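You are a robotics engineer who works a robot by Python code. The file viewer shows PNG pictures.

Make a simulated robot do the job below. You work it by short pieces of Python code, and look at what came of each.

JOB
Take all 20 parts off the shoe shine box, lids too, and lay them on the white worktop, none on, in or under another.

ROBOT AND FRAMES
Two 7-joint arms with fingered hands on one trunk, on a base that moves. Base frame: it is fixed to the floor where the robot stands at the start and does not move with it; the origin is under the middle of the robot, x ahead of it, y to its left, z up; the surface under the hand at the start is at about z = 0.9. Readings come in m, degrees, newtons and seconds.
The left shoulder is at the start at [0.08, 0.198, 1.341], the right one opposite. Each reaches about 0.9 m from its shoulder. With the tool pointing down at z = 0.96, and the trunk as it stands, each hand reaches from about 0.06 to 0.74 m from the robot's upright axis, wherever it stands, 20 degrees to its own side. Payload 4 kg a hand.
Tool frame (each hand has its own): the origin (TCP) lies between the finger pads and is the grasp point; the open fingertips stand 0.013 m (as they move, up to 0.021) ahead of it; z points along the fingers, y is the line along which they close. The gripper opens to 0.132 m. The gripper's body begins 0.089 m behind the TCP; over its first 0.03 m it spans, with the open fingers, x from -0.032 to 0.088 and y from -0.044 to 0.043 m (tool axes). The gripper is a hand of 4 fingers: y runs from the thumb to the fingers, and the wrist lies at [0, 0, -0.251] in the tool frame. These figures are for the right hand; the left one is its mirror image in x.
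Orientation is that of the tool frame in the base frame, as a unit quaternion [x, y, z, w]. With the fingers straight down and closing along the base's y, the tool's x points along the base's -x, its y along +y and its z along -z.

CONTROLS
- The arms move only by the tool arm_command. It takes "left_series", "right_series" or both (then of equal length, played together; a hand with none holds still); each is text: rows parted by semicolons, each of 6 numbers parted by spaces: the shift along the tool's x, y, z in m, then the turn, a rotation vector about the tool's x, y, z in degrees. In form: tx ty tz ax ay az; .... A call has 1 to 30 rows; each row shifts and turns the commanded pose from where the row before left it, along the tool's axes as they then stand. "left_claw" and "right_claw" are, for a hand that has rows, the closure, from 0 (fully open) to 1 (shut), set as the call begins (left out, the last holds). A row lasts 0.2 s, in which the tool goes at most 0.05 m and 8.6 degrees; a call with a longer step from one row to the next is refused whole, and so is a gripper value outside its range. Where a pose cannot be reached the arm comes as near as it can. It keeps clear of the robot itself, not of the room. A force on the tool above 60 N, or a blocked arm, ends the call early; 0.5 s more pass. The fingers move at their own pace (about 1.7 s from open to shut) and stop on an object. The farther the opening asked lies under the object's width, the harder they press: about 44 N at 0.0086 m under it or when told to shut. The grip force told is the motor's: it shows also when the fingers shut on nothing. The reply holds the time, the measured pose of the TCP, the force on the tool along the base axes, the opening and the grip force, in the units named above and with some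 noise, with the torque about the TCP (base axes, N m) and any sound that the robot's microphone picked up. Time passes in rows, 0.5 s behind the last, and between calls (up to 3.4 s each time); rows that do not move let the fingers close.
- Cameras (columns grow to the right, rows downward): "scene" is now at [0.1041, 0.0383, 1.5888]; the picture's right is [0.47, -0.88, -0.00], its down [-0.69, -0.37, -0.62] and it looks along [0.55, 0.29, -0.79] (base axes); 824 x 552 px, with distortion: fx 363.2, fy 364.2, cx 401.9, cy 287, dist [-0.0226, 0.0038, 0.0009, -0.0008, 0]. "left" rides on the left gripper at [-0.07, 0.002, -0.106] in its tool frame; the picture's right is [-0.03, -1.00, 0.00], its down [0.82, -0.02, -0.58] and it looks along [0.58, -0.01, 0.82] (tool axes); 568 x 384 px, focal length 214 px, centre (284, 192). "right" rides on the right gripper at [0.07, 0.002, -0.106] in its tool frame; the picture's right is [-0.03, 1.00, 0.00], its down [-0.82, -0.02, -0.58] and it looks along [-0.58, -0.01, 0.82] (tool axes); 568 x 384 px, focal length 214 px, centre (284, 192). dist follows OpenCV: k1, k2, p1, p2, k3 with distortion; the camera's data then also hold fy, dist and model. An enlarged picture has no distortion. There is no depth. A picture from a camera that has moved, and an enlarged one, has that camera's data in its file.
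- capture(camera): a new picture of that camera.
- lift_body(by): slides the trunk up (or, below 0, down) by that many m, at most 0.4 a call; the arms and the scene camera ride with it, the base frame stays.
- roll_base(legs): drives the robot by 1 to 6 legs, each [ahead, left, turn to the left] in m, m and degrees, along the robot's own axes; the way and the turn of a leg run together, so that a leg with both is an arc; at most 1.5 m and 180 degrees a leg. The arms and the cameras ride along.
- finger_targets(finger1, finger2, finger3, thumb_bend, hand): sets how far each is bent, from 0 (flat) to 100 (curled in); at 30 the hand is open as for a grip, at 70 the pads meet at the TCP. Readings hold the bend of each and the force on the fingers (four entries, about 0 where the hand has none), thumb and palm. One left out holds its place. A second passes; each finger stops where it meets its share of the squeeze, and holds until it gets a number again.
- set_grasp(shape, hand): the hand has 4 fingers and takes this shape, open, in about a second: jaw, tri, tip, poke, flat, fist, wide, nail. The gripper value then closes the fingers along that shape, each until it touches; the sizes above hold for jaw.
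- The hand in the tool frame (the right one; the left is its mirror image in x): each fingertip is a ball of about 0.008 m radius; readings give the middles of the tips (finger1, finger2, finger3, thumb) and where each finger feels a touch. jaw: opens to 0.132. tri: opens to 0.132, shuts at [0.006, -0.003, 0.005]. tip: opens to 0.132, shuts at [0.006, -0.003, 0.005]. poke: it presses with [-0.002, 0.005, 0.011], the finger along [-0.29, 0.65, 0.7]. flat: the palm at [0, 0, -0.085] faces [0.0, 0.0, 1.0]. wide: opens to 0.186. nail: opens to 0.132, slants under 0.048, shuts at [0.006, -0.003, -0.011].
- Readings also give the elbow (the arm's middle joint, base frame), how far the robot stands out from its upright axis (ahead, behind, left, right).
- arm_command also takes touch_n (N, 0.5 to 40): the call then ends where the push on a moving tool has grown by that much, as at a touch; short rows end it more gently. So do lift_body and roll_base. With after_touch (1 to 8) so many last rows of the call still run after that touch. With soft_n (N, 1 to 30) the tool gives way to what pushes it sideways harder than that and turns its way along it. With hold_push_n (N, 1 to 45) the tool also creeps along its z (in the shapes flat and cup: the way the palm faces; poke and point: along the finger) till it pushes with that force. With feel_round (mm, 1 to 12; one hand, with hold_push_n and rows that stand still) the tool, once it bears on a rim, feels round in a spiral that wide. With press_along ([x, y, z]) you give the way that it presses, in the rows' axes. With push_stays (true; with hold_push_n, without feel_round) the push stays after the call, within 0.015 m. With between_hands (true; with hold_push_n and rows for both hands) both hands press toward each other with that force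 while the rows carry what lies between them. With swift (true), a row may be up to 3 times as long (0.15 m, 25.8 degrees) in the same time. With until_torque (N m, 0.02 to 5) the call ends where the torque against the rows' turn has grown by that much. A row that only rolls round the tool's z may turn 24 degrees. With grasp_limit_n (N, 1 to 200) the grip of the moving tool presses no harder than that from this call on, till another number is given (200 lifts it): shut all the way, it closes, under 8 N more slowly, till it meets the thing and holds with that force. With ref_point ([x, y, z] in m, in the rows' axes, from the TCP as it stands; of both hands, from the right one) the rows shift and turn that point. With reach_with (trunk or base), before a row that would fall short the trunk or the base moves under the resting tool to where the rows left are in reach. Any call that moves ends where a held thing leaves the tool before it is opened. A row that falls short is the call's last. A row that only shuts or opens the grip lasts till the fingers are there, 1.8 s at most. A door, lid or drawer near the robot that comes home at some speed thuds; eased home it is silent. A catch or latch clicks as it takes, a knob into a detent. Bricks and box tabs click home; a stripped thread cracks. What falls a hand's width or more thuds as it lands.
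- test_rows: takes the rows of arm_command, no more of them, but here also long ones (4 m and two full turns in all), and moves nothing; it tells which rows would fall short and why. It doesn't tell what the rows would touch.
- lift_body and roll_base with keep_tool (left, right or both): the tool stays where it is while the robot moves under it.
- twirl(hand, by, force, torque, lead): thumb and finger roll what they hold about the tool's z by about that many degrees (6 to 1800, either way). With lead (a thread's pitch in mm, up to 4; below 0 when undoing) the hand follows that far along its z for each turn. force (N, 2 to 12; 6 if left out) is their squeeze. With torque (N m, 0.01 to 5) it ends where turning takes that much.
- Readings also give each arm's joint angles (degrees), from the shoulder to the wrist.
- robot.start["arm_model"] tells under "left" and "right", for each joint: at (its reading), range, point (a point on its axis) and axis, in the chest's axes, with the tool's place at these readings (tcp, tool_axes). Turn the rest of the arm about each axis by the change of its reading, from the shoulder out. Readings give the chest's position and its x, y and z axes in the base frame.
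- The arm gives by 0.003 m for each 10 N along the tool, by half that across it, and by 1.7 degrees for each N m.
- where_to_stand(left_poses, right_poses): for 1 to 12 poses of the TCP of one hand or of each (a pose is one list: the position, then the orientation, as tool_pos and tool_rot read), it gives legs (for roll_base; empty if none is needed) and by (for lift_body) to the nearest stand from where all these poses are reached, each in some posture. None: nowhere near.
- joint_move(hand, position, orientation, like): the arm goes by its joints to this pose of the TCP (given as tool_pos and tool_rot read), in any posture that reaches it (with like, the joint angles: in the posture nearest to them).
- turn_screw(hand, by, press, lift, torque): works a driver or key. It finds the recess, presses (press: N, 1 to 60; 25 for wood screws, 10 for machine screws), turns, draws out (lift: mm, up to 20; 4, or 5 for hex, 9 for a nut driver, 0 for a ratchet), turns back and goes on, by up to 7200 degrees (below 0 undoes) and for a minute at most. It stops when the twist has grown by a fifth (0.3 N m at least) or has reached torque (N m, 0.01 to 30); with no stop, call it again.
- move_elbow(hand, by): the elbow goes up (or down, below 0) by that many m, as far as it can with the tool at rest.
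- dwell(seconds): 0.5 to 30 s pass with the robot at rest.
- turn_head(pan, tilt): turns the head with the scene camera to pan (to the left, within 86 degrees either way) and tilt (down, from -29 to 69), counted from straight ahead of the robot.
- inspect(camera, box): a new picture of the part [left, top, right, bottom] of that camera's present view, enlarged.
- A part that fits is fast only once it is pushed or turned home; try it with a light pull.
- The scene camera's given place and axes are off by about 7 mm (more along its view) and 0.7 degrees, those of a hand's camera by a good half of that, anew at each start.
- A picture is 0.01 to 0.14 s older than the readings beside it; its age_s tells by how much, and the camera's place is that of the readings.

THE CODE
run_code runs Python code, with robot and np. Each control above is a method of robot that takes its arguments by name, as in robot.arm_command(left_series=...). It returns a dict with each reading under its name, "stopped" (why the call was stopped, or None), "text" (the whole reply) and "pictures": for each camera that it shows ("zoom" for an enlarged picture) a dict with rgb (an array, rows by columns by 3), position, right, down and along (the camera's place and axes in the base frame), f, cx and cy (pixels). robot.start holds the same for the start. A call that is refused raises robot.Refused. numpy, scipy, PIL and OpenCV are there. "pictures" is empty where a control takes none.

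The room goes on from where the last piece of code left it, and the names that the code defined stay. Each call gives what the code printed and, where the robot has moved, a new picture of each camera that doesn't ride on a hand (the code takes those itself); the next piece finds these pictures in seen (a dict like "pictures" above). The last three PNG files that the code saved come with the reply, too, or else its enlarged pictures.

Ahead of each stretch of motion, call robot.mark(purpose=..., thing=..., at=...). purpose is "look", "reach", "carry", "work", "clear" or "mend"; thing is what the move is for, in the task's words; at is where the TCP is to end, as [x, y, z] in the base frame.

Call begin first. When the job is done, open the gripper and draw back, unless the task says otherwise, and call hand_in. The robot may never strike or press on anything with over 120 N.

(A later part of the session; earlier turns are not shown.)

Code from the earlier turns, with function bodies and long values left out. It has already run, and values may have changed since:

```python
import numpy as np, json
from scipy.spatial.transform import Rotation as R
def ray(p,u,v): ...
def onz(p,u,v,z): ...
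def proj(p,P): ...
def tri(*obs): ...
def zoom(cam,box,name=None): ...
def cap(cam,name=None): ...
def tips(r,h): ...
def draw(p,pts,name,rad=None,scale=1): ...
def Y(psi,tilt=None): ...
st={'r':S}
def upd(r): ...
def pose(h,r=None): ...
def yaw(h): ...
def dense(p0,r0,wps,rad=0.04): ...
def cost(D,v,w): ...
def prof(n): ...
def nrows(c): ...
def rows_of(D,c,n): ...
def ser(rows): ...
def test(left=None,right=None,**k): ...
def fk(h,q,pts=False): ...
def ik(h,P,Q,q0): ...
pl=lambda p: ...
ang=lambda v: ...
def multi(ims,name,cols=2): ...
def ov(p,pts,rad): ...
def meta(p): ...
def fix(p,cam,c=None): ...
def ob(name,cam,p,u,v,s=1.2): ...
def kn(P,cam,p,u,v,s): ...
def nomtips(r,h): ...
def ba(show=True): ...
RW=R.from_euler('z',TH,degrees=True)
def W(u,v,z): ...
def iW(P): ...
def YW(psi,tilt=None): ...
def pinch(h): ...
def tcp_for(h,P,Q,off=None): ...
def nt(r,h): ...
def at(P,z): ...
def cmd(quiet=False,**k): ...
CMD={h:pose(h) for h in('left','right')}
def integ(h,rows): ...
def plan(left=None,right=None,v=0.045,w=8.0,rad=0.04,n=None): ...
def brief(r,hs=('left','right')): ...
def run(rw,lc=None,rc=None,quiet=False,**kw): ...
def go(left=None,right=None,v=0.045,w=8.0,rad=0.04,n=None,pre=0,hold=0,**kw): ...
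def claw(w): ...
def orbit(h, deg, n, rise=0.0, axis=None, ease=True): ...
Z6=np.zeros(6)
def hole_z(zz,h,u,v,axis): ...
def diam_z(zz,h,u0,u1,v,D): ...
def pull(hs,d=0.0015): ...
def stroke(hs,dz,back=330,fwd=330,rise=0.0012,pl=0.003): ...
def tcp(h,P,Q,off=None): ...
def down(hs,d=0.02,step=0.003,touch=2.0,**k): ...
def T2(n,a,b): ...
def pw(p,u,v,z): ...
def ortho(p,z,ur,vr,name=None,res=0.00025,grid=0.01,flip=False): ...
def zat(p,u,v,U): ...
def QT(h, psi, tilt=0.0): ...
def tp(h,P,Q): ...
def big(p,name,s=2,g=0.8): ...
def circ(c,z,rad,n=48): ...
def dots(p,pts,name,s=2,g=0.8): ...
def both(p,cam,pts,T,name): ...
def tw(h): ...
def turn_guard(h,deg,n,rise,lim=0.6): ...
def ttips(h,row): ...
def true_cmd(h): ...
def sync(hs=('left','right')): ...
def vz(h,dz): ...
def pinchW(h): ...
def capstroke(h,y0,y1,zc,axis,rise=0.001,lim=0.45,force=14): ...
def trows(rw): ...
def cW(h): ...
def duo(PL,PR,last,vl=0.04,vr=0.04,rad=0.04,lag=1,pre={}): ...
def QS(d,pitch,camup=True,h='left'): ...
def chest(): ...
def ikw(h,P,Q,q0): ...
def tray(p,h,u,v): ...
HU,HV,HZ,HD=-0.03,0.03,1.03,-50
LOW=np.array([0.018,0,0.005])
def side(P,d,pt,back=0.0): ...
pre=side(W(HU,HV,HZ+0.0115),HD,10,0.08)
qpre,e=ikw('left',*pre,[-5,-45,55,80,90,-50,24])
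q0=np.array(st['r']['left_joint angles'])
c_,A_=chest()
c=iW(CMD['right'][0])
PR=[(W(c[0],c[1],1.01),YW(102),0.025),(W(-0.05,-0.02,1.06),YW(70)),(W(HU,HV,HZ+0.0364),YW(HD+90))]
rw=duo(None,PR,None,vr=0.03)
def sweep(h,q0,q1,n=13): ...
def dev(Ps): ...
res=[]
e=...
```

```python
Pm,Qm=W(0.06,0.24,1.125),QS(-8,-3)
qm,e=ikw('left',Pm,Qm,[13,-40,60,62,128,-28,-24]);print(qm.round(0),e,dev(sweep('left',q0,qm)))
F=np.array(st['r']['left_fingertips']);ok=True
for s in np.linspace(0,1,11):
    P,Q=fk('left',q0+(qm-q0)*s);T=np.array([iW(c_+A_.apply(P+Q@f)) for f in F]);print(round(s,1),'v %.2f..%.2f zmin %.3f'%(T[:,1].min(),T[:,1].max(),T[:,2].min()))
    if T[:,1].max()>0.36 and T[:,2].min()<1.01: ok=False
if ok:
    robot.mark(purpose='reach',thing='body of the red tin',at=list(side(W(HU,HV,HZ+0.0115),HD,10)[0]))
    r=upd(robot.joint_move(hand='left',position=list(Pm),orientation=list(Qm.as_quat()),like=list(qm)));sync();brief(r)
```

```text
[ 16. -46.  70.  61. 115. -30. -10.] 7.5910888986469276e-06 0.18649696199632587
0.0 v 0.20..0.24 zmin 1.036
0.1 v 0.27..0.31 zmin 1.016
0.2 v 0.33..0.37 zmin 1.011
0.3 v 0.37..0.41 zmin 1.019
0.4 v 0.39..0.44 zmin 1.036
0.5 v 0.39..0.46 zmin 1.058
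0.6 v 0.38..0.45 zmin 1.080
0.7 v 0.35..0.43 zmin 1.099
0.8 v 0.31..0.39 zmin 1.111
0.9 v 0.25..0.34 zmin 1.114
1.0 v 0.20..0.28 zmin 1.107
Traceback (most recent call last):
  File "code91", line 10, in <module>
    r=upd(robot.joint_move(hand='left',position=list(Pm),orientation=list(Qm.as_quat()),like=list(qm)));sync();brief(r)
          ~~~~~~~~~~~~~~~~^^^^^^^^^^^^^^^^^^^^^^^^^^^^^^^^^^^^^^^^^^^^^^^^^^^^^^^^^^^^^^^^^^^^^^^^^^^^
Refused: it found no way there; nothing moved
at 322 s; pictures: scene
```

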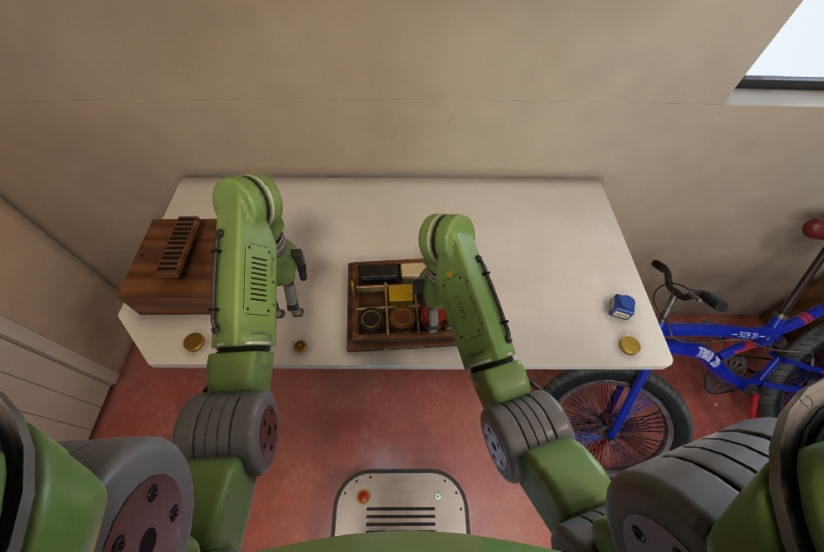

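```python
from scipy.interpolate import PchipInterpolator
def jpath(h,qs,endpose=None,v=0.045,w=8.2,N=200):
    qs=np.array(qs,float);d=np.r_[0,np.cumsum(np.abs(np.diff(qs,axis=0)).max(1))]
    J=PchipInterpolator(d,qs)(np.linspace(0,d[-1],N));c_,A_=chest()
    PQ=[fk(h,q) for q in J]
    P=np.array([c_+A_.apply(p) for p,_ in PQ]);Q=A_*R.from_matrix(np.array([m for _,m in PQ]))
    s=np.linspace(0,1,N)[:,None]
    e0=CMD[h][0]-P[0];r0=(CMD[h][1]*Q[0].inv()).as_rotvec()
    e1,r1=(endpose[0]-P[-1],(endpose[1]*Q[-1].inv()).as_rotvec()) if endpose else (np.zeros(3),np.zeros(3))
    P=P+(1-s)*e0+s*e1;Q=R.from_rotvec((1-s)*r0+s*r1)*Q
    c=cost((P,Q),v,w);n=nrows(c[-1])
    return rows_of((P,Q),c,n),P,Q,J
sync()
qs=[q0,[-3,-36,78,62,148,80,-48],[3,-46,70,64,148,10,-36],[14,-50,62,73,130,-45,-8],qpre]
rows,P,Q,J=jpath('left',qs,pre);print(len(rows))
F=np.array(st['r']['left_fingertips'])
for k in range(0,200,18):
    T=np.array([iW(P[k]+Q[k].apply(f)) for f in F]);print(iW(P[k]).round(3),'tips v %.2f..%.2f zmin %.3f'%(T[:,1].min(),T[:,1].max(),T[:,2].min()),J[k].round(0))
print(robot.test_rows(left_series=ser(rows[:30]))['text'])
```

```text
24
[-0.06   0.221  1.04 ] tips v 0.20..0.24 zmin 1.035 [  3. -22.  81.  52. 123. 144. -57.]
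[-0.032  0.209  1.029] tips v 0.18..0.23 zmin 1.015 [  0. -27.  80.  56. 135. 123. -54.]
[0.002 0.199 1.025] tips v 0.17..0.23 zmin 1.003 [ -2. -32.  79.  60. 144. 102. -51.]
[0.036 0.208 1.031] tips v 0.17..0.25 zmin 1.001 [ -3. -36.  78.  62. 148.  81. -48.]
[0.061 0.23  1.042] tips v 0.19..0.27 zmin 1.008 [ -2. -39.  76.  63. 148.  61. -45.]
[0.073 0.246 1.055] tips v 0.20..0.29 zmin 1.019 [ -1. -42.  74.  63. 148.  40. -42.]
[0.074 0.248 1.074] tips v 0.21..0.29 zmin 1.038 [  2. -45.  71.  64. 148.  19. -38.]
[0.066 0.239 1.105] tips v 0.19..0.28 zmin 1.072 [  5. -47.  68.  65. 147.  -2. -32.]
[0.043 0.218 1.142] tips v 0.17..0.26 zmin 1.114 [  9. -49.  65.  68. 140. -22. -22.]
[0.011 0.176 1.16 ] tips v 0.13..0.22 zmin 1.139 [ 14. -50.  62.  73. 131. -43.  -9.]
[-0.029  0.123  1.142] tips v 0.08..0.16 zmin 1.124 [ 18. -50.  59.  77. 120. -64.   6.]
[-0.079  0.092  1.078] tips v 0.06..0.12 zmin 1.060 [ 21. -49.  56.  82. 106. -85.  26.]
left hand would fall short: row 15 (row 15: the arm would meet the robot's body; short by 0.011 m and 4.0 degrees; another posture of the arm reaches the last pose; with reach_with the robot looks for a place from which the rows are in reach)
left fingertips at the last pose, as now bent (base frame): [[0.573, 0.161, 1.09], [0.567, 0.164, 1.055], [0.514, 0.102, 1.055], [0.519, 0.098, 1.09]]
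at 322 s; pictures: scene
```

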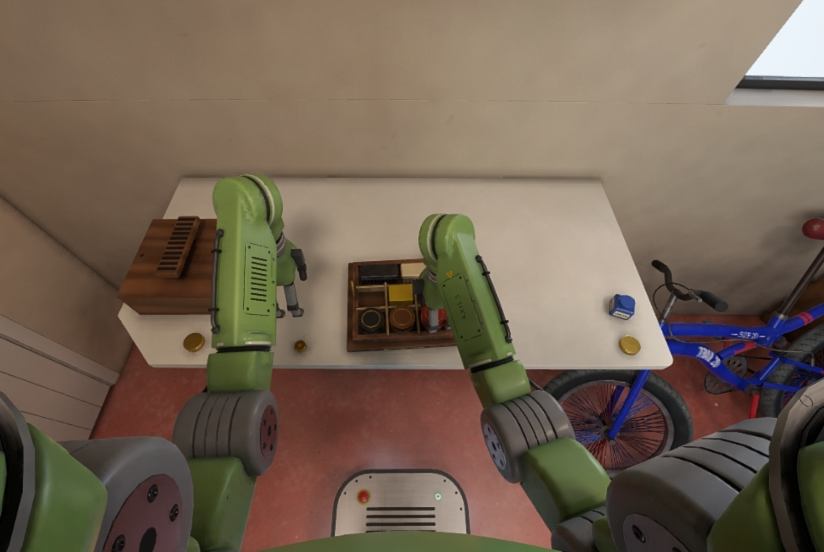

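```python
HU,HV=0.04,0.04
pre=side(W(HU,HV,HZ+0.0115),HD,10,0.08)
qpre,e=ikw('left',*pre,[18,-33,60,60,110,-80,24]);print(qpre.round(0),e)
for qs in ([q0,[0,-24,76,52,146,85,-46],[5,-31,70,53,142,10,-30],[13,-35,66,56,122,-45,0],qpre],
           [q0,[2,-22,76,50,140,85,-44],[6,-28,72,48,130,10,-22],[14,-33,68,53,116,-45,4],qpre]):
    rows,P,Q,J=jpath('left',qs,pre);print(len(rows))
    for k in range(0,200,22):
        T=np.array([iW(P[k]+Q[k].apply(f)) for f in F]);print(iW(P[k]).round(3),'tips v %.2f..%.2f zmin %.3f'%(T[:,1].min(),T[:,1].max(),T[:,2].min()),J[k].round(0))
    print(robot.test_rows(left_series=ser(rows))['text'].split('\n')[0])
    for a in(110,-110): print(a,robot.test_rows(left_series=ser(rows+[np.array([0,0,0,0,0,a])]))['text'].split('\n')[0][:200])
```

```text
[ 18. -38.  63.  64. 103. -82.  26.] 4.575114845068208e-07
24
[-0.06   0.221  1.04 ] tips v 0.20..0.24 zmin 1.035 [  3. -22.  81.  52. 123. 144. -57.]
[-0.009  0.219  1.025] tips v 0.19..0.25 zmin 1.011 [  1. -23.  79.  52. 137. 119. -52.]
[0.048 0.227 1.025] tips v 0.20..0.26 zmin 1.000 [  0. -24.  77.  52. 145.  94. -48.]
[0.099 0.258 1.046] tips v 0.22..0.30 zmin 1.013 [  0. -25.  75.  52. 146.  69. -43.]
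[0.129 0.281 1.077] tips v 0.24..0.32 zmin 1.041 [  2. -28.  73.  52. 145.  44. -38.]
[0.141 0.281 1.115] tips v 0.24..0.33 zmin 1.079 [  4. -30.  71.  53. 143.  19. -33.]
[0.135 0.255 1.156] tips v 0.21..0.30 zmin 1.124 [  7. -32.  69.  53. 139.  -6. -23.]
[0.11  0.209 1.172] tips v 0.16..0.25 zmin 1.148 [ 11. -34.  67.  55. 128. -31.  -9.]
[0.062 0.146 1.142] tips v 0.11..0.18 zmin 1.123 [ 15. -36.  65.  58. 117. -56.   7.]
[-0.008  0.103  1.078] tips v 0.07..0.13 zmin 1.059 [ 18. -38.  63.  64. 104. -80.  25.]
left hand would fall short: row 16 (row 16: the arm would meet the robot's body; short by 0.016 m and 5.0 degrees; another posture of the arm reaches the last pose; with reach_with the robot looks for a place from which the rows are in reach)
110 left hand would fall short: row 16 (row 16: the arm would meet the robot's body; short by 0.016 m and 5.0 degrees; another posture of the arm reaches the last pose; with reach_with the robot looks for
-110 left hand would fall short: row 16 (row 16: the arm would meet the robot's body; short by 0.016 m and 5.0 degrees; another posture of the arm reaches the last pose; with reach_with the robot looks for
23
[-0.06   0.221  1.04 ] tips v 0.20..0.24 zmin 1.035 [  3. -22.  81.  52. 123. 144. -57.]
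[-0.01   0.243  1.024] tips v 0.22..0.27 zmin 1.009 [  2. -22.  79.  51. 134. 119. -52.]
[0.05  0.269 1.029] tips v 0.24..0.30 zmin 1.004 [  2. -22.  77.  50. 140.  94. -46.]
[0.105 0.3   1.061] tips v 0.27..0.34 zmin 1.028 [  2. -22.  75.  49. 139.  69. -40.]
[0.138 0.318 1.098] tips v 0.28..0.36 zmin 1.062 [  3. -25.  74.  49. 136.  44. -33.]
[0.153 0.305 1.133] tips v 0.26..0.35 zmin 1.098 [  5. -27.  73.  48. 132.  19. -25.]
[0.151 0.265 1.161] tips v 0.22..0.31 zmin 1.131 [  8. -29.  71.  49. 127.  -6. -16.]
[0.125 0.215 1.172] tips v 0.17..0.26 zmin 1.148 [ 12. -32.  69.  51. 120. -31.  -4.]
[0.074 0.153 1.139] tips v 0.11..0.19 zmin 1.120 [ 15. -34.  67.  55. 113. -56.  10.]
[-0.008  0.103  1.077] tips v 0.07..0.13 zmin 1.059 [ 18. -38.  63.  64. 104. -80.  25.]
every row is in reach
110 every row is in reach
-110 every row is in reach
at 322 s; pictures: scene
```

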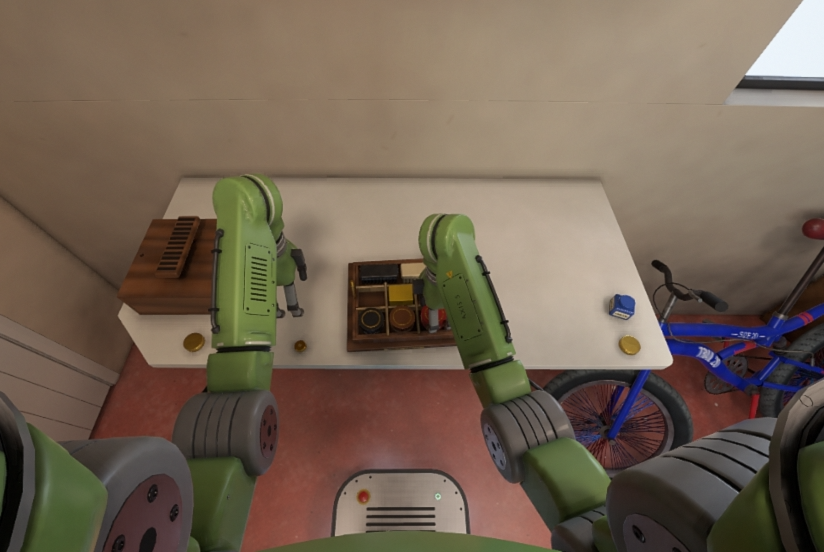

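```python
H2=np.array([0.065,0.01])
c=iW(CMD['right'][0])
PR=[(W(c[0],c[1],1.045),YW(102),0.025),(W(0.02,-0.045,1.068),YW(70)),(W(*H2,HZ+0.0364),YW(HD+90))]
rw=duo(None,PR,None,vr=0.02);rw['left']=rows
if trows(rw):
    robot.mark(purpose='reach',thing='body of the red tin',at=list(side(W(*H2,HZ+0.0115),HD,10)[0]))
    r=run(rw,lc=claw(0.085))
    pl_=cap('left');big(pl_,'a');zz=zoom('scene',[290,190,500,330],'b')
```

```text
23 every row is in reach
t 327.0 stopped: stopped in row 20 (left hand): the arm was blocked (arm near the robot's body); the commanded pose is now the measured one
  right W [0.0666 0.0096 1.0662] err [ 1.7 -0.1 -0.2] yawW 40.3 z [-0.003 -0.003 -1.   ] F [1.1, 0.3, -0.1] M [0.01, -0.03, 0.01] 
     w 0.0391 gf 11.8 ff [11.6, 12.3, 10.9, 0.0, 11.7, 0.0] j [-21.7, 34.5, 28.8, 47.8, 122.6, 144.4, 14.6]
  left W [0.0991 0.1789 1.1563] err [96.3 94.8 82.3] yawW -24.0 z [ 0.911 -0.395  0.116] F [1.1, -0.5, 0.2] M [0.03, 0.01, -0.02] 
     w 0.0826 gf 0.1 ff [0.0, 0.0, 0.0, 0.0, 0.0, 0.0] j [14.0, -40.2, 88.0, 33.0, 124.1, -48.0, -4.9]
  * right_touch [[0.0148, 0.0236, 0.0058], [-0.016, 0.0254, 0.0051], [-0.0148, -0.0225, 0.004], [0.0172, -0.0218, 0.0059]]
  * stops so far 1
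  * stopped in row 20 (left hand) the arm was blocked (arm near the robot's body); the commanded pose is now the measured one
at 327 s; pictures: scene, a.png, b.png
```

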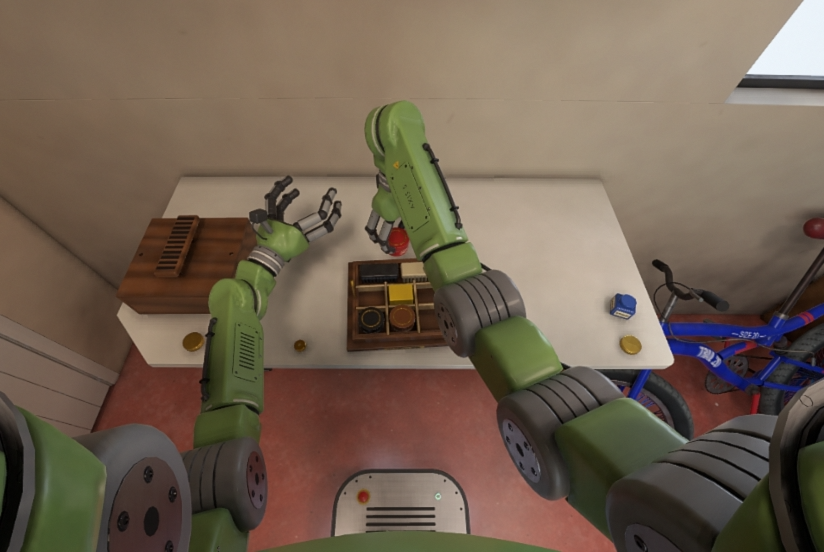

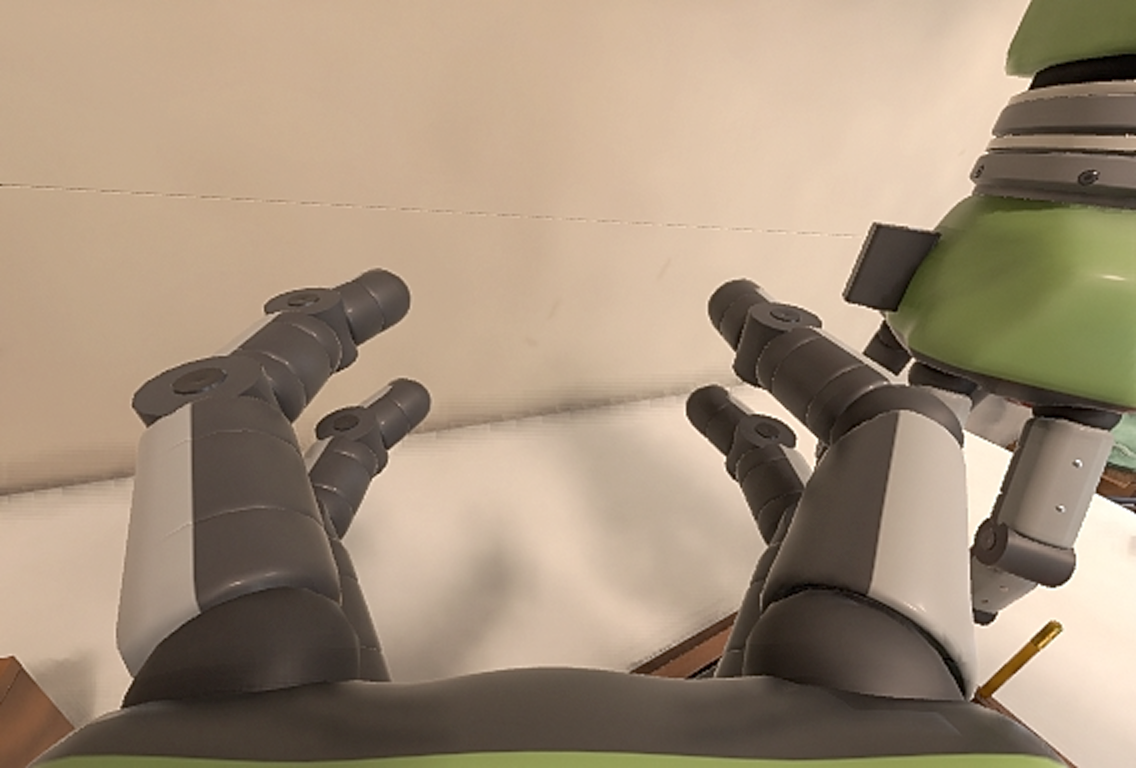

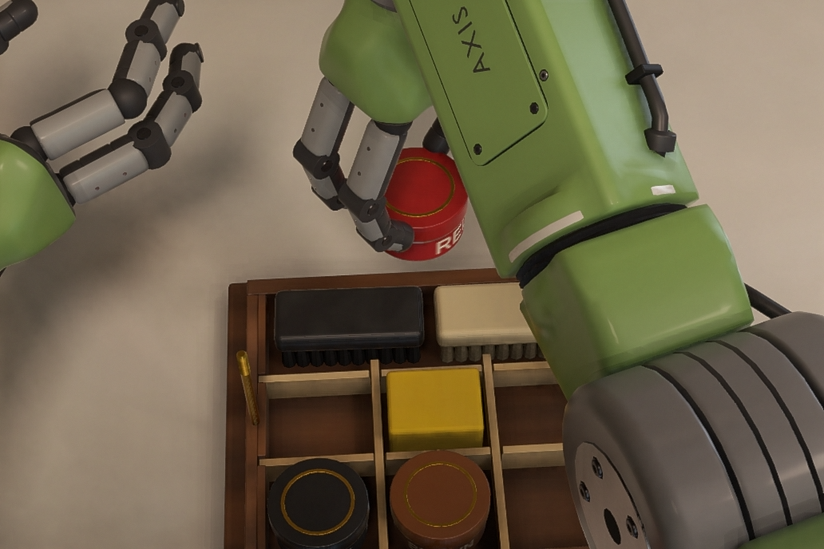

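```python
sync()
H2=np.array([0.10,-0.005])
def ikpath(h,wps,q0):
    P,Q=dense(*CMD[h],wps);q=np.array(q0,float)
    for k in np.linspace(0,len(P)-1,7).astype(int):
        q,e=ikw(h,P[k],Q[k],q);print(iW(P[k]).round(3),q.round(0),round(e,2))
PL=[side(W(*H2,HZ+0.0115)+[0,0,0.012],HD+6,5,0.12),side(W(*H2,HZ+0.0115),HD,10,0.08)]
ikpath('left',PL,st['r']['left_joint angles'])
PR=[(W(*H2,HZ+0.0364),YW(HD+90))]
rw=duo(PL,PR,None,vl=0.03,vr=0.02);trows(rw)
```

```text
[0.098 0.179 1.156] [ 14. -40.  87.  33. 124. -48.  -5.] 0.0
[0.07  0.146 1.132] [ 14. -44.  90.  33. 120. -55.  -2.] 0.0
[0.041 0.113 1.107] [ 13. -48.  91.  33. 116. -61.   1.] 0.0
[0.019 0.081 1.084] [ 11. -49.  92.  32. 112. -65.   3.] 0.0
[0.025 0.073 1.08 ] [ 10. -46.  92.  30. 109. -66.   5.] 0.0
[0.036 0.065 1.077] [  9. -41.  91.  27. 107. -67.   7.] 0.0
[0.048 0.057 1.074] [  8. -35.  89.  24. 105. -67.  10.] 0.0
8 every row is in reach
at 327 s; pictures: scene
```

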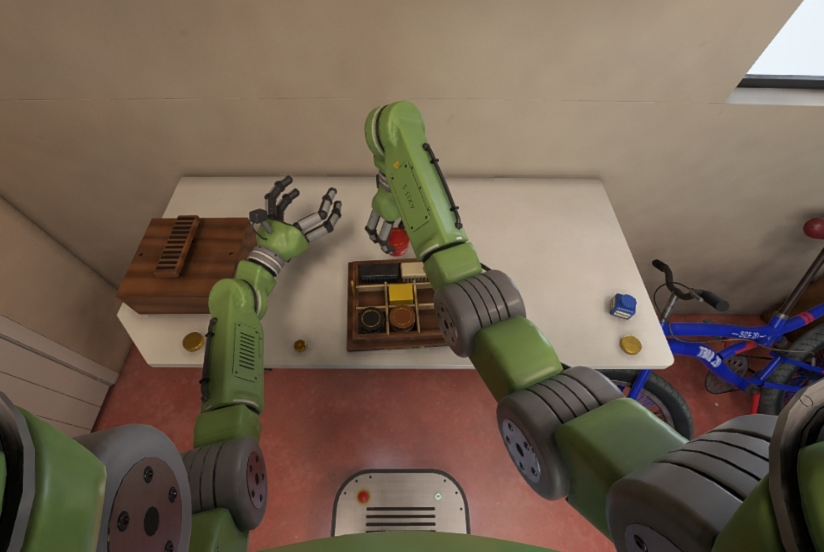

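```python
pre=side(W(*H2,HZ+0.0115),HD,10,0.08)
qn=np.array(st['r']['left_joint angles'])
qpre,e=ikw('left',*pre,[8,-28,72,45,108,-68,10]);print(qpre.round(0),e)
rows,P,Q,J=jpath('left',[qn,qpre],pre,v=0.03,w=7)
dH=np.array([np.cos(np.radians(HD)),np.sin(np.radians(HD))])
PR=[(W(*(H2+0.04*dH),HZ+0.0364),YW(HD+90))]
rw=duo(None,PR,None,vr=0.025);rw['left']=rows
if trows(rw):
    r=run(rw)
    pl_=cap('left');both(pl_,'left',circ(H2+0.04*dH,HZ,0.027)+circ(H2+0.04*dH,HZ+0.0235,0.0288),tips(r,'right'),'a');zz=zoom('scene',[290,190,500,330],'b')
```

```text
[  8. -32.  74.  43. 100. -68.  18.] 5.815280617723611e-07
7 every row is in reach
t 328.9 stopped: None
  right W [ 0.1266 -0.0363  1.0648] err [ 1.  -0.5 -1.6] yawW 40.3 z [ 0.003 -0.003 -1.   ] F [-0.1, 0.8, -0.1] M [-0.01, 0.0, -0.02] 
     w 0.0391 gf 12.0 ff [11.7, 12.3, 10.9, 0.0, 11.9, 0.0] j [-15.6, 49.5, 16.9, 37.7, 132.4, 130.7, 18.3]
  left W [0.0476 0.0577 1.076 ] err [-0.7  0.8  2. ] yawW -49.9 z [ 0.634 -0.753 -0.175] F [-0.2, 0.4, -0.3] M [0.0, 0.01, 0.0] 
     w 0.0826 gf 0.1 ff [0.0, 0.0, 0.0, 0.0, 0.1, 0.1] j [8.2, -36.5, 86.9, 29.6, 102.9, -67.6, 12.9]
  * right_touch [[0.015, 0.0248, 0.0046], [-0.0159, 0.0257, 0.0046], [-0.0156, -0.023, 0.0048], [0.0173, -0.0215, 0.0062]]
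  * stops so far 1
at 329 s; pictures: scene, a.png, b.png
```

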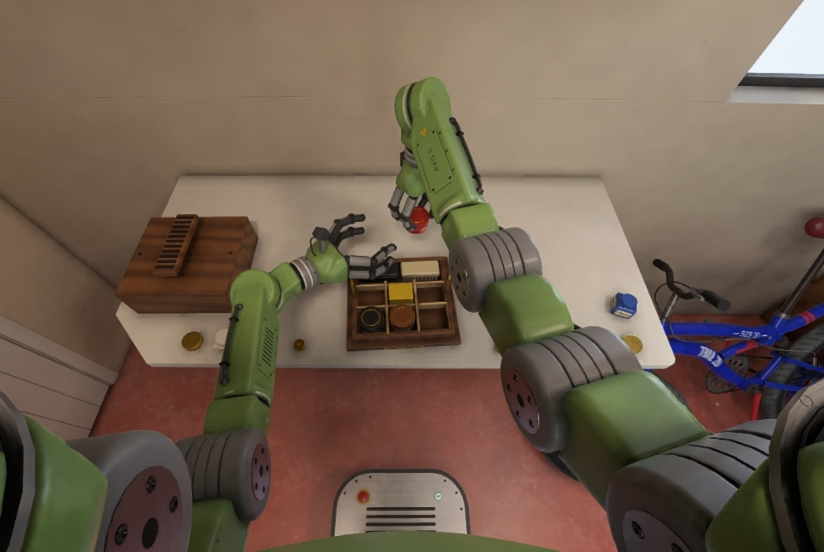

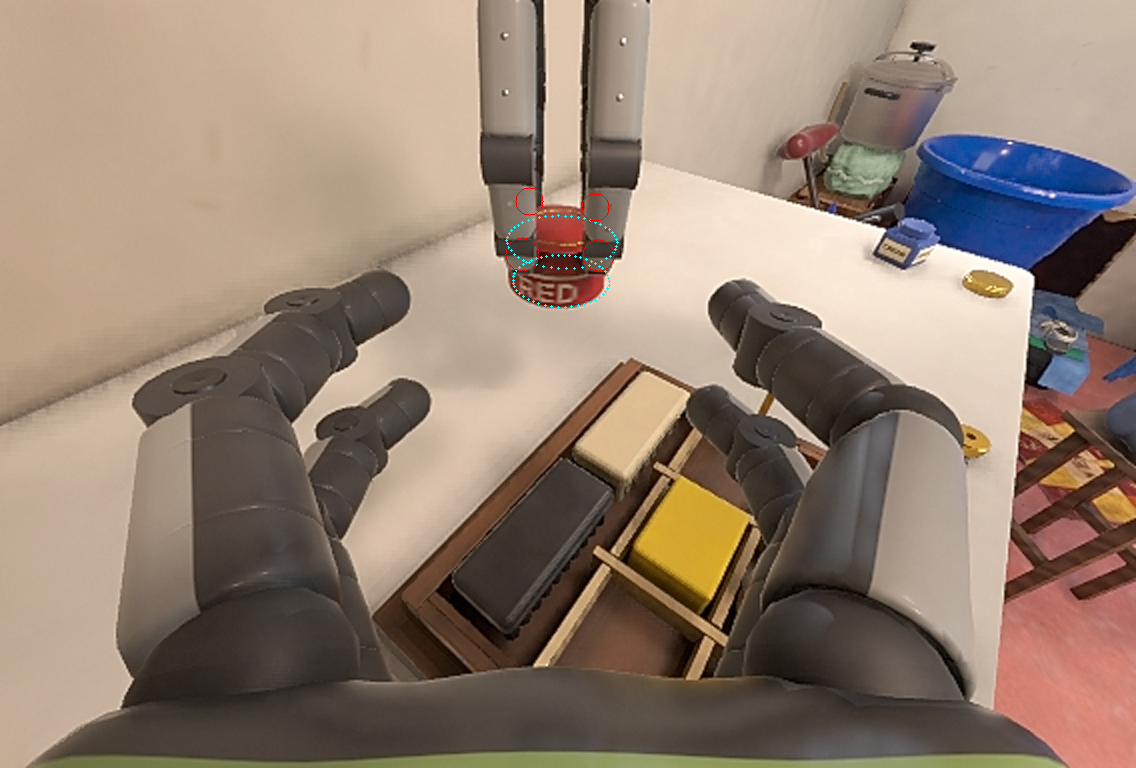

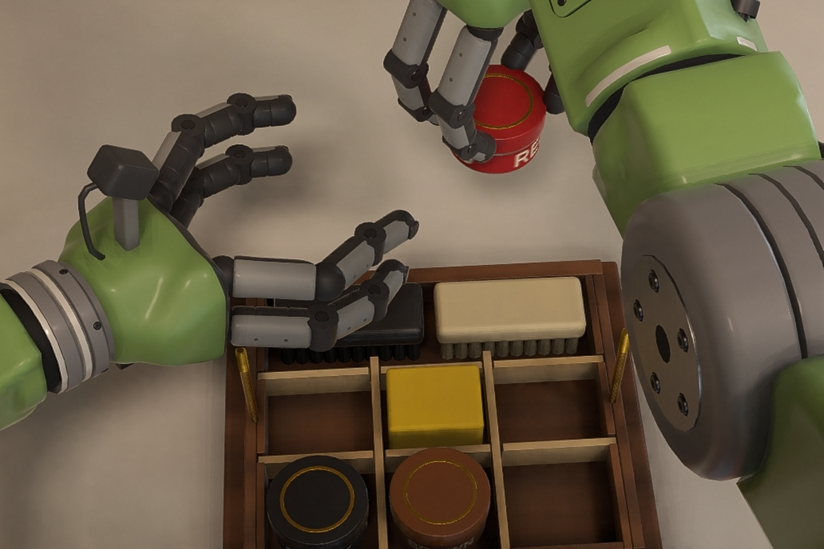

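```python
mA=zoom('left',[235,95,325,160]);f=fix(mA,'left');big(mA,'a',2,0.6)
cc=H2+0.04*dH
def hat(f,u,v,c,rad):
    o,d=ray(f,u,v);o=iW(o);d=RW.inv().apply(d);oc=o[:2]-c;a=d[:2]@d[:2];b=2*oc@d[:2];k=oc@oc-rad*rad
    t=(-b-np.sqrt(b*b-4*a*k))/(2*a);return (o+t*d)[2]
u0=proj(f,W(*cc,1.04))[0];print(u0)
for v in range(180,370,15): print(2*v,round(hat(f,u0,v,cc,0.028),4))
```

```text
286.4142442478245
360 1.0616
390 1.059
420 1.0564
450 1.0537
480 1.051
510 1.0482
540 1.0454
570 1.0425
600 1.0395
630 1.0365
660 1.0335
690 1.0303
720 1.0271
at 329 s; pictures: a.png
```

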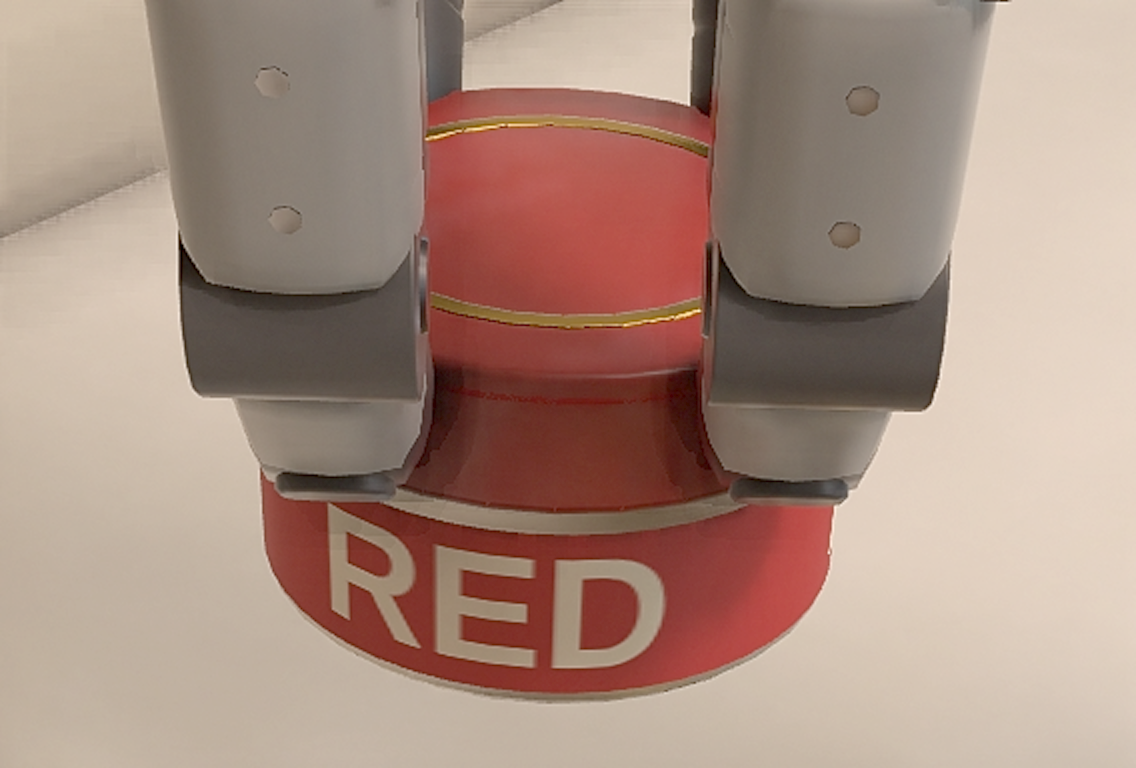

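```python
r=go(left=[side(W(*cc,1.0385),HD,10,0.06),side(W(*cc,1.0375),HD,10,0.0)],v=0.018)
def lowW(): return iW(pose('left')[0]+pose('left')[1].apply(LOW))
print(lowW(),iW(pose('right')[0]))
mA=zoom('left',[170,60,400,270]);big(mA,'a',2,0.7);zz=zoom('scene',[330,180,470,273],'b')
mB=zoom('right',[170,60,400,270]);big(mB,'c',2,0.7)
```

```text
t 331.4 stopped: None
  left W [ 0.125  -0.0372  1.0574] err [ 0.9 -2.8  1.3] yawW -49.9 z [ 0.634 -0.753 -0.175] F [0.2, 0.8, 0.1] M [-0.04, 0.01, 0.01] 
     w 0.0826 gf 0.2 ff [0.1, 0.0, 0.1, 0.0, 0.1, 0.0] j [-6.0, -10.8, 68.7, 20.6, 101.0, -50.7, 6.9]
  * right_touch [[0.0155, 0.024, 0.005], [-0.0164, 0.0261, 0.0052], [-0.0163, -0.0241, 0.0049], [0.0161, -0.0218, 0.0048]]
  * stops so far 1
[ 0.1261 -0.0386  1.0388] [ 0.1268 -0.0367  1.0646]
at 331 s; pictures: scene, a.png, b.png, c.png
```

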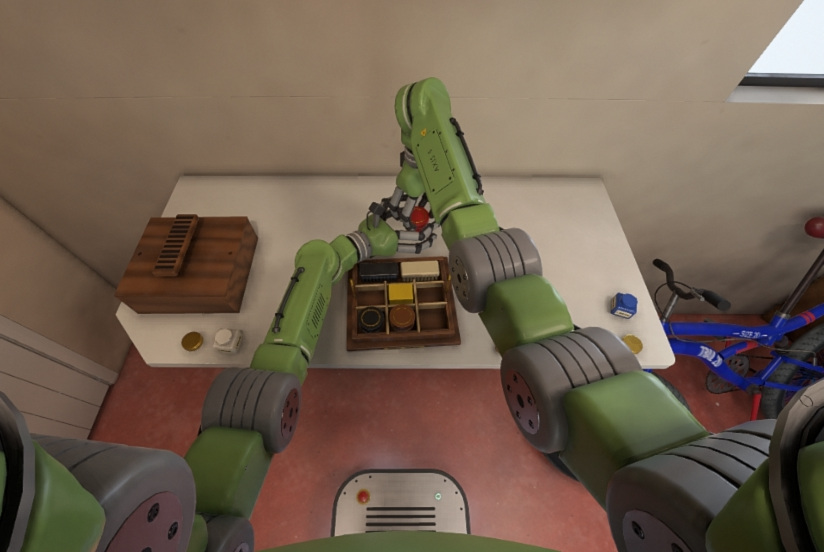

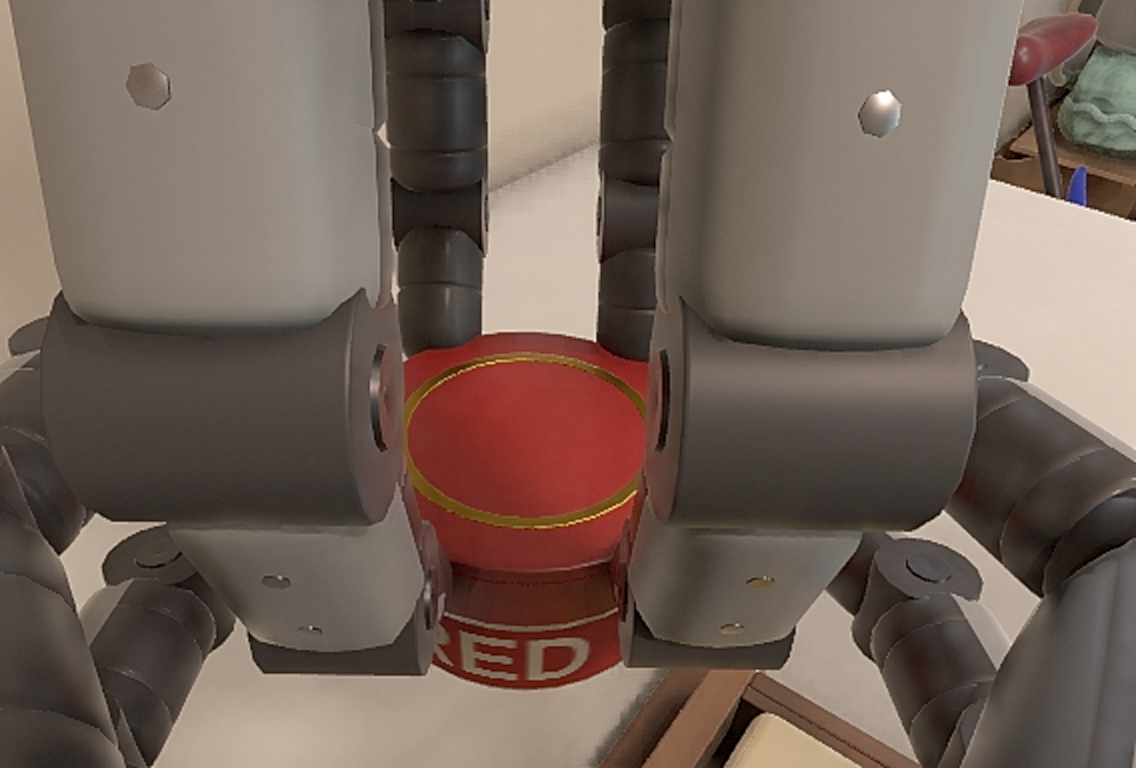

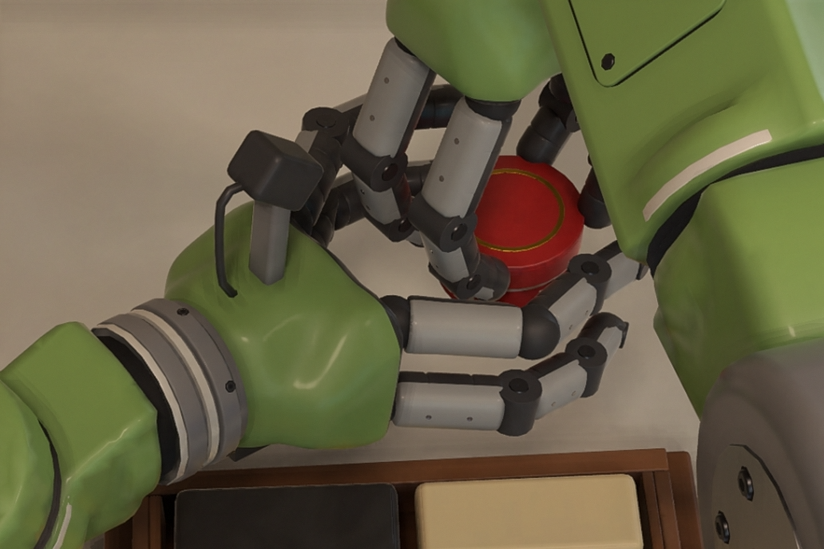

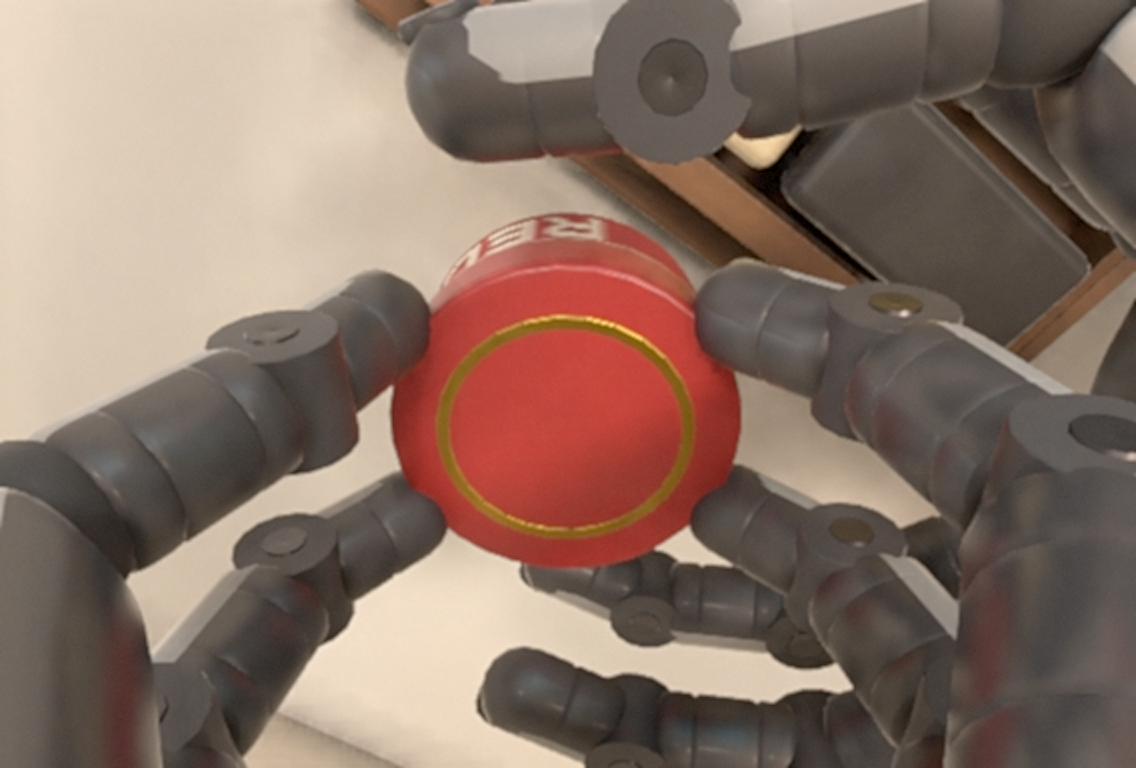

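```python
robot.mark(purpose='work',thing='pull the lid off the red tin',at=list(CMD['right'][0]+[0,0,0.03]))
r=run({'left':[np.array([0,0.0018,-0.002,0,0,0])],'right':[Z6]},grasp_limit_n=22,quiet=True)
r=upd(robot.finger_targets(finger2=68,finger3=68,hand='left'));brief(r);print(tw('left'),tw('right'),r['left_bend'])
mB=zoom('right',[170,60,400,270]);big(mB,'a',1,0.7)
```

```text
t 334.1 stopped: None
  left W [ 0.1245 -0.0338  1.0581] err [ 0.2 -2.2  1.7] yawW -49.8 z [ 0.635 -0.752 -0.176] F [-0.3, 1.5, 1.6] M [0.02, 0.0, -0.01] 
     w 0.0859 gf 4.9 ff [0.0, 5.5, 4.8, 0.1, 0.0, 0.0] j [-5.5, -11.1, 68.9, 20.7, 100.9, -51.3, 7.2]
  right W [ 0.1266 -0.0368  1.0649] err [ 1.  -1.  -1.5] yawW 40.3 z [ 0.005 -0.005 -1.   ] F [0.1, -1.6, -2.8] M [-0.09, -0.07, 0.03] 
     w 0.0393 gf 22.1 ff [21.8, 21.9, 20.8, 0.0, 22.8, 0.0] j [-15.6, 49.2, 17.2, 37.9, 132.1, 131.0, 18.1]
  * left_mean force [-0.01, 1.0, 0.42]
  * left_touch [None, [0.019, 0.0279, 0.0084], [0.0174, -0.0257, 0.008], None]
  * right_mean force [0.03, -0.56, -1.11]
  * right_touch [[0.0167, 0.0234, 0.0047], [-0.0165, 0.025, 0.0044], [-0.0156, -0.0243, 0.0048], [0.0181, -0.0225, 0.0055]]
  * stops so far 1
[None, array([ 0.149 , -0.0196,  1.0379]), array([ 0.108 , -0.0541,  1.0396]), None] [array([ 0.0987, -0.0297,  1.06  ]), array([ 0.123 , -0.0071,  1.0603]), array([ 0.1542, -0.0453,  1.0603]), array([ 0.1273, -0.0657,  1.0595])] [44.0, 54.0, 55.0, 45.0]
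at 334 s; pictures: scene, a.png
```

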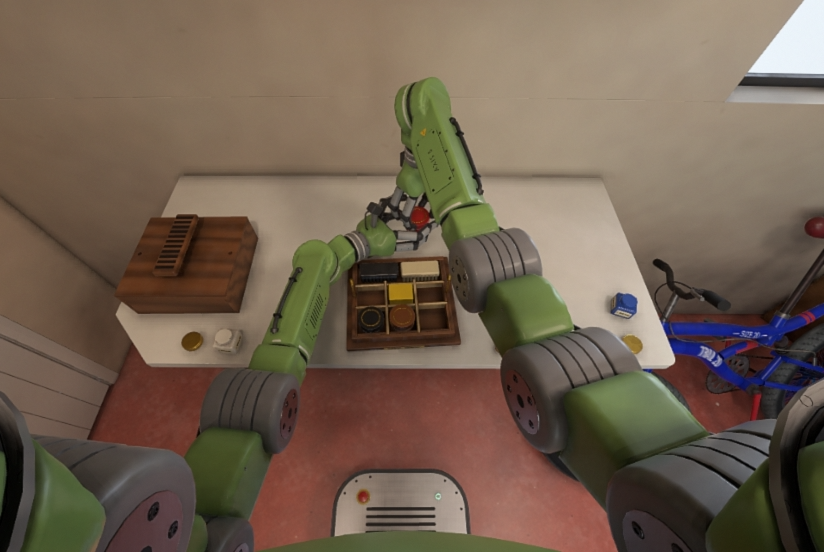

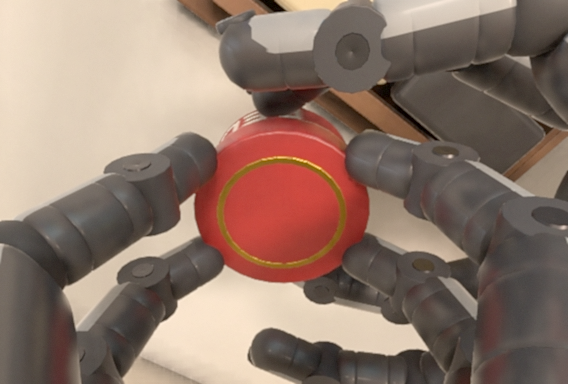

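```python
r=run({'right':[Z6]*3},quiet=True);print(r['left_finger forces'],r['left_grip_force'])
if min(r['left_finger forces'][1:3])>9:
    r=run({'right':[vz('right',0.002)]*5+[vz('right',0.004)]*3},touch_n=22);brief(r,['left'])
    mA=zoom('left',[170,60,400,270]);zz=zoom('scene',[350,180,470,260]);big(mA,'a',1,0.7);big(zz,'b',1)
```

```text
[0.0, 5.7, 4.8, 0.1, 0.0, 0.0] 5.2
at 335 s; pictures: scene
```

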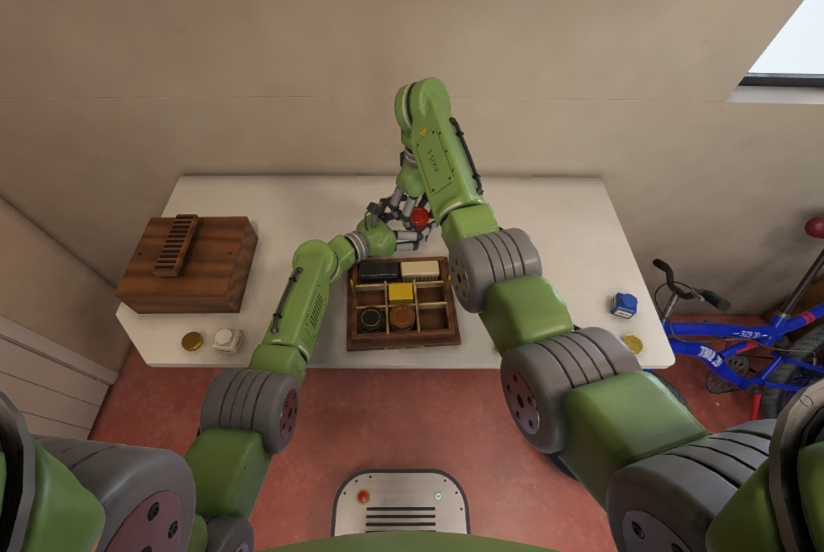

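```python
r=run({'left':[Z6]},grasp_limit_n=80,quiet=True)
r=upd(robot.finger_targets(finger2=68,finger3=68,hand='left'));print(r['left_finger forces'],r['right_finger forces'],r['left_contact_force'],tw('left'))
if min(r['left_finger forces'][1:3])>8:
    r=run({'right':[vz('right',0.002)]*5+[vz('right',0.004)]*3},touch_n=18);brief(r,['left'])
    mA=zoom('left',[170,60,400,270]);zz=zoom('scene',[350,180,470,260]);big(mA,'a',1,0.7);big(zz,'b',1)
```

```text
[0.1, 10.0, 9.8, 0.0, 0.1, 0.1] [21.1, 22.8, 21.9, 0.0, 25.2, 0.1] [-2.0, 2.9, 1.1] [None, array([ 0.1494, -0.019 ,  1.0373]), array([ 0.1085, -0.054 ,  1.0385]), None]
t 339.3 stopped: None
  right W [ 0.1249 -0.0355  1.0901] err [-0.9  0.   1.7] yawW 40.3 z [ 0.004 -0.001 -1.   ] F [0.5, 0.4, -0.2] M [0.02, 0.0, 0.01] 
     w 0.0391 gf 21.5 ff [22.2, 24.1, 21.9, 0.0, 24.5, 0.0] j [-15.7, 48.7, 21.0, 37.4, 128.8, 136.0, 14.8]
  * left_touch [None, [0.0191, 0.0276, 0.0085], [0.0175, -0.0264, 0.0088], None]
  * right_touch [[0.0161, 0.0238, 0.005], [-0.0152, 0.0248, 0.005], [-0.0163, -0.0246, 0.005], [0.0159, -0.022, 0.0058]]
  * heard pop
  * stops so far 1
t 339.3 stopped: None
  left W [ 0.1245 -0.0342  1.057 ] err [ 0.2 -2.6  0.6] yawW -49.7 z [ 0.636 -0.751 -0.175] F [-0.6, -0.1, -1.2] M [0.03, 0.0, 0.0] 
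     w 0.0859 gf 10.6 ff [0.0, 9.7, 9.8, 0.0, 0.1, 0.0] j [-5.6, -10.9, 68.8, 20.7, 101.0, -51.2, 7.1]
  * left_touch [None, [0.0191, 0.0276, 0.0085], [0.0175, -0.0264, 0.0088], None]
  * right_touch [[0.0161, 0.0238, 0.005], [-0.0152, 0.0248, 0.005], [-0.0163, -0.0246, 0.005], [0.0159, -0.022, 0.0058]]
  * heard pop
  * stops so far 1
at 339 s; pictures: scene, a.png, b.png
```

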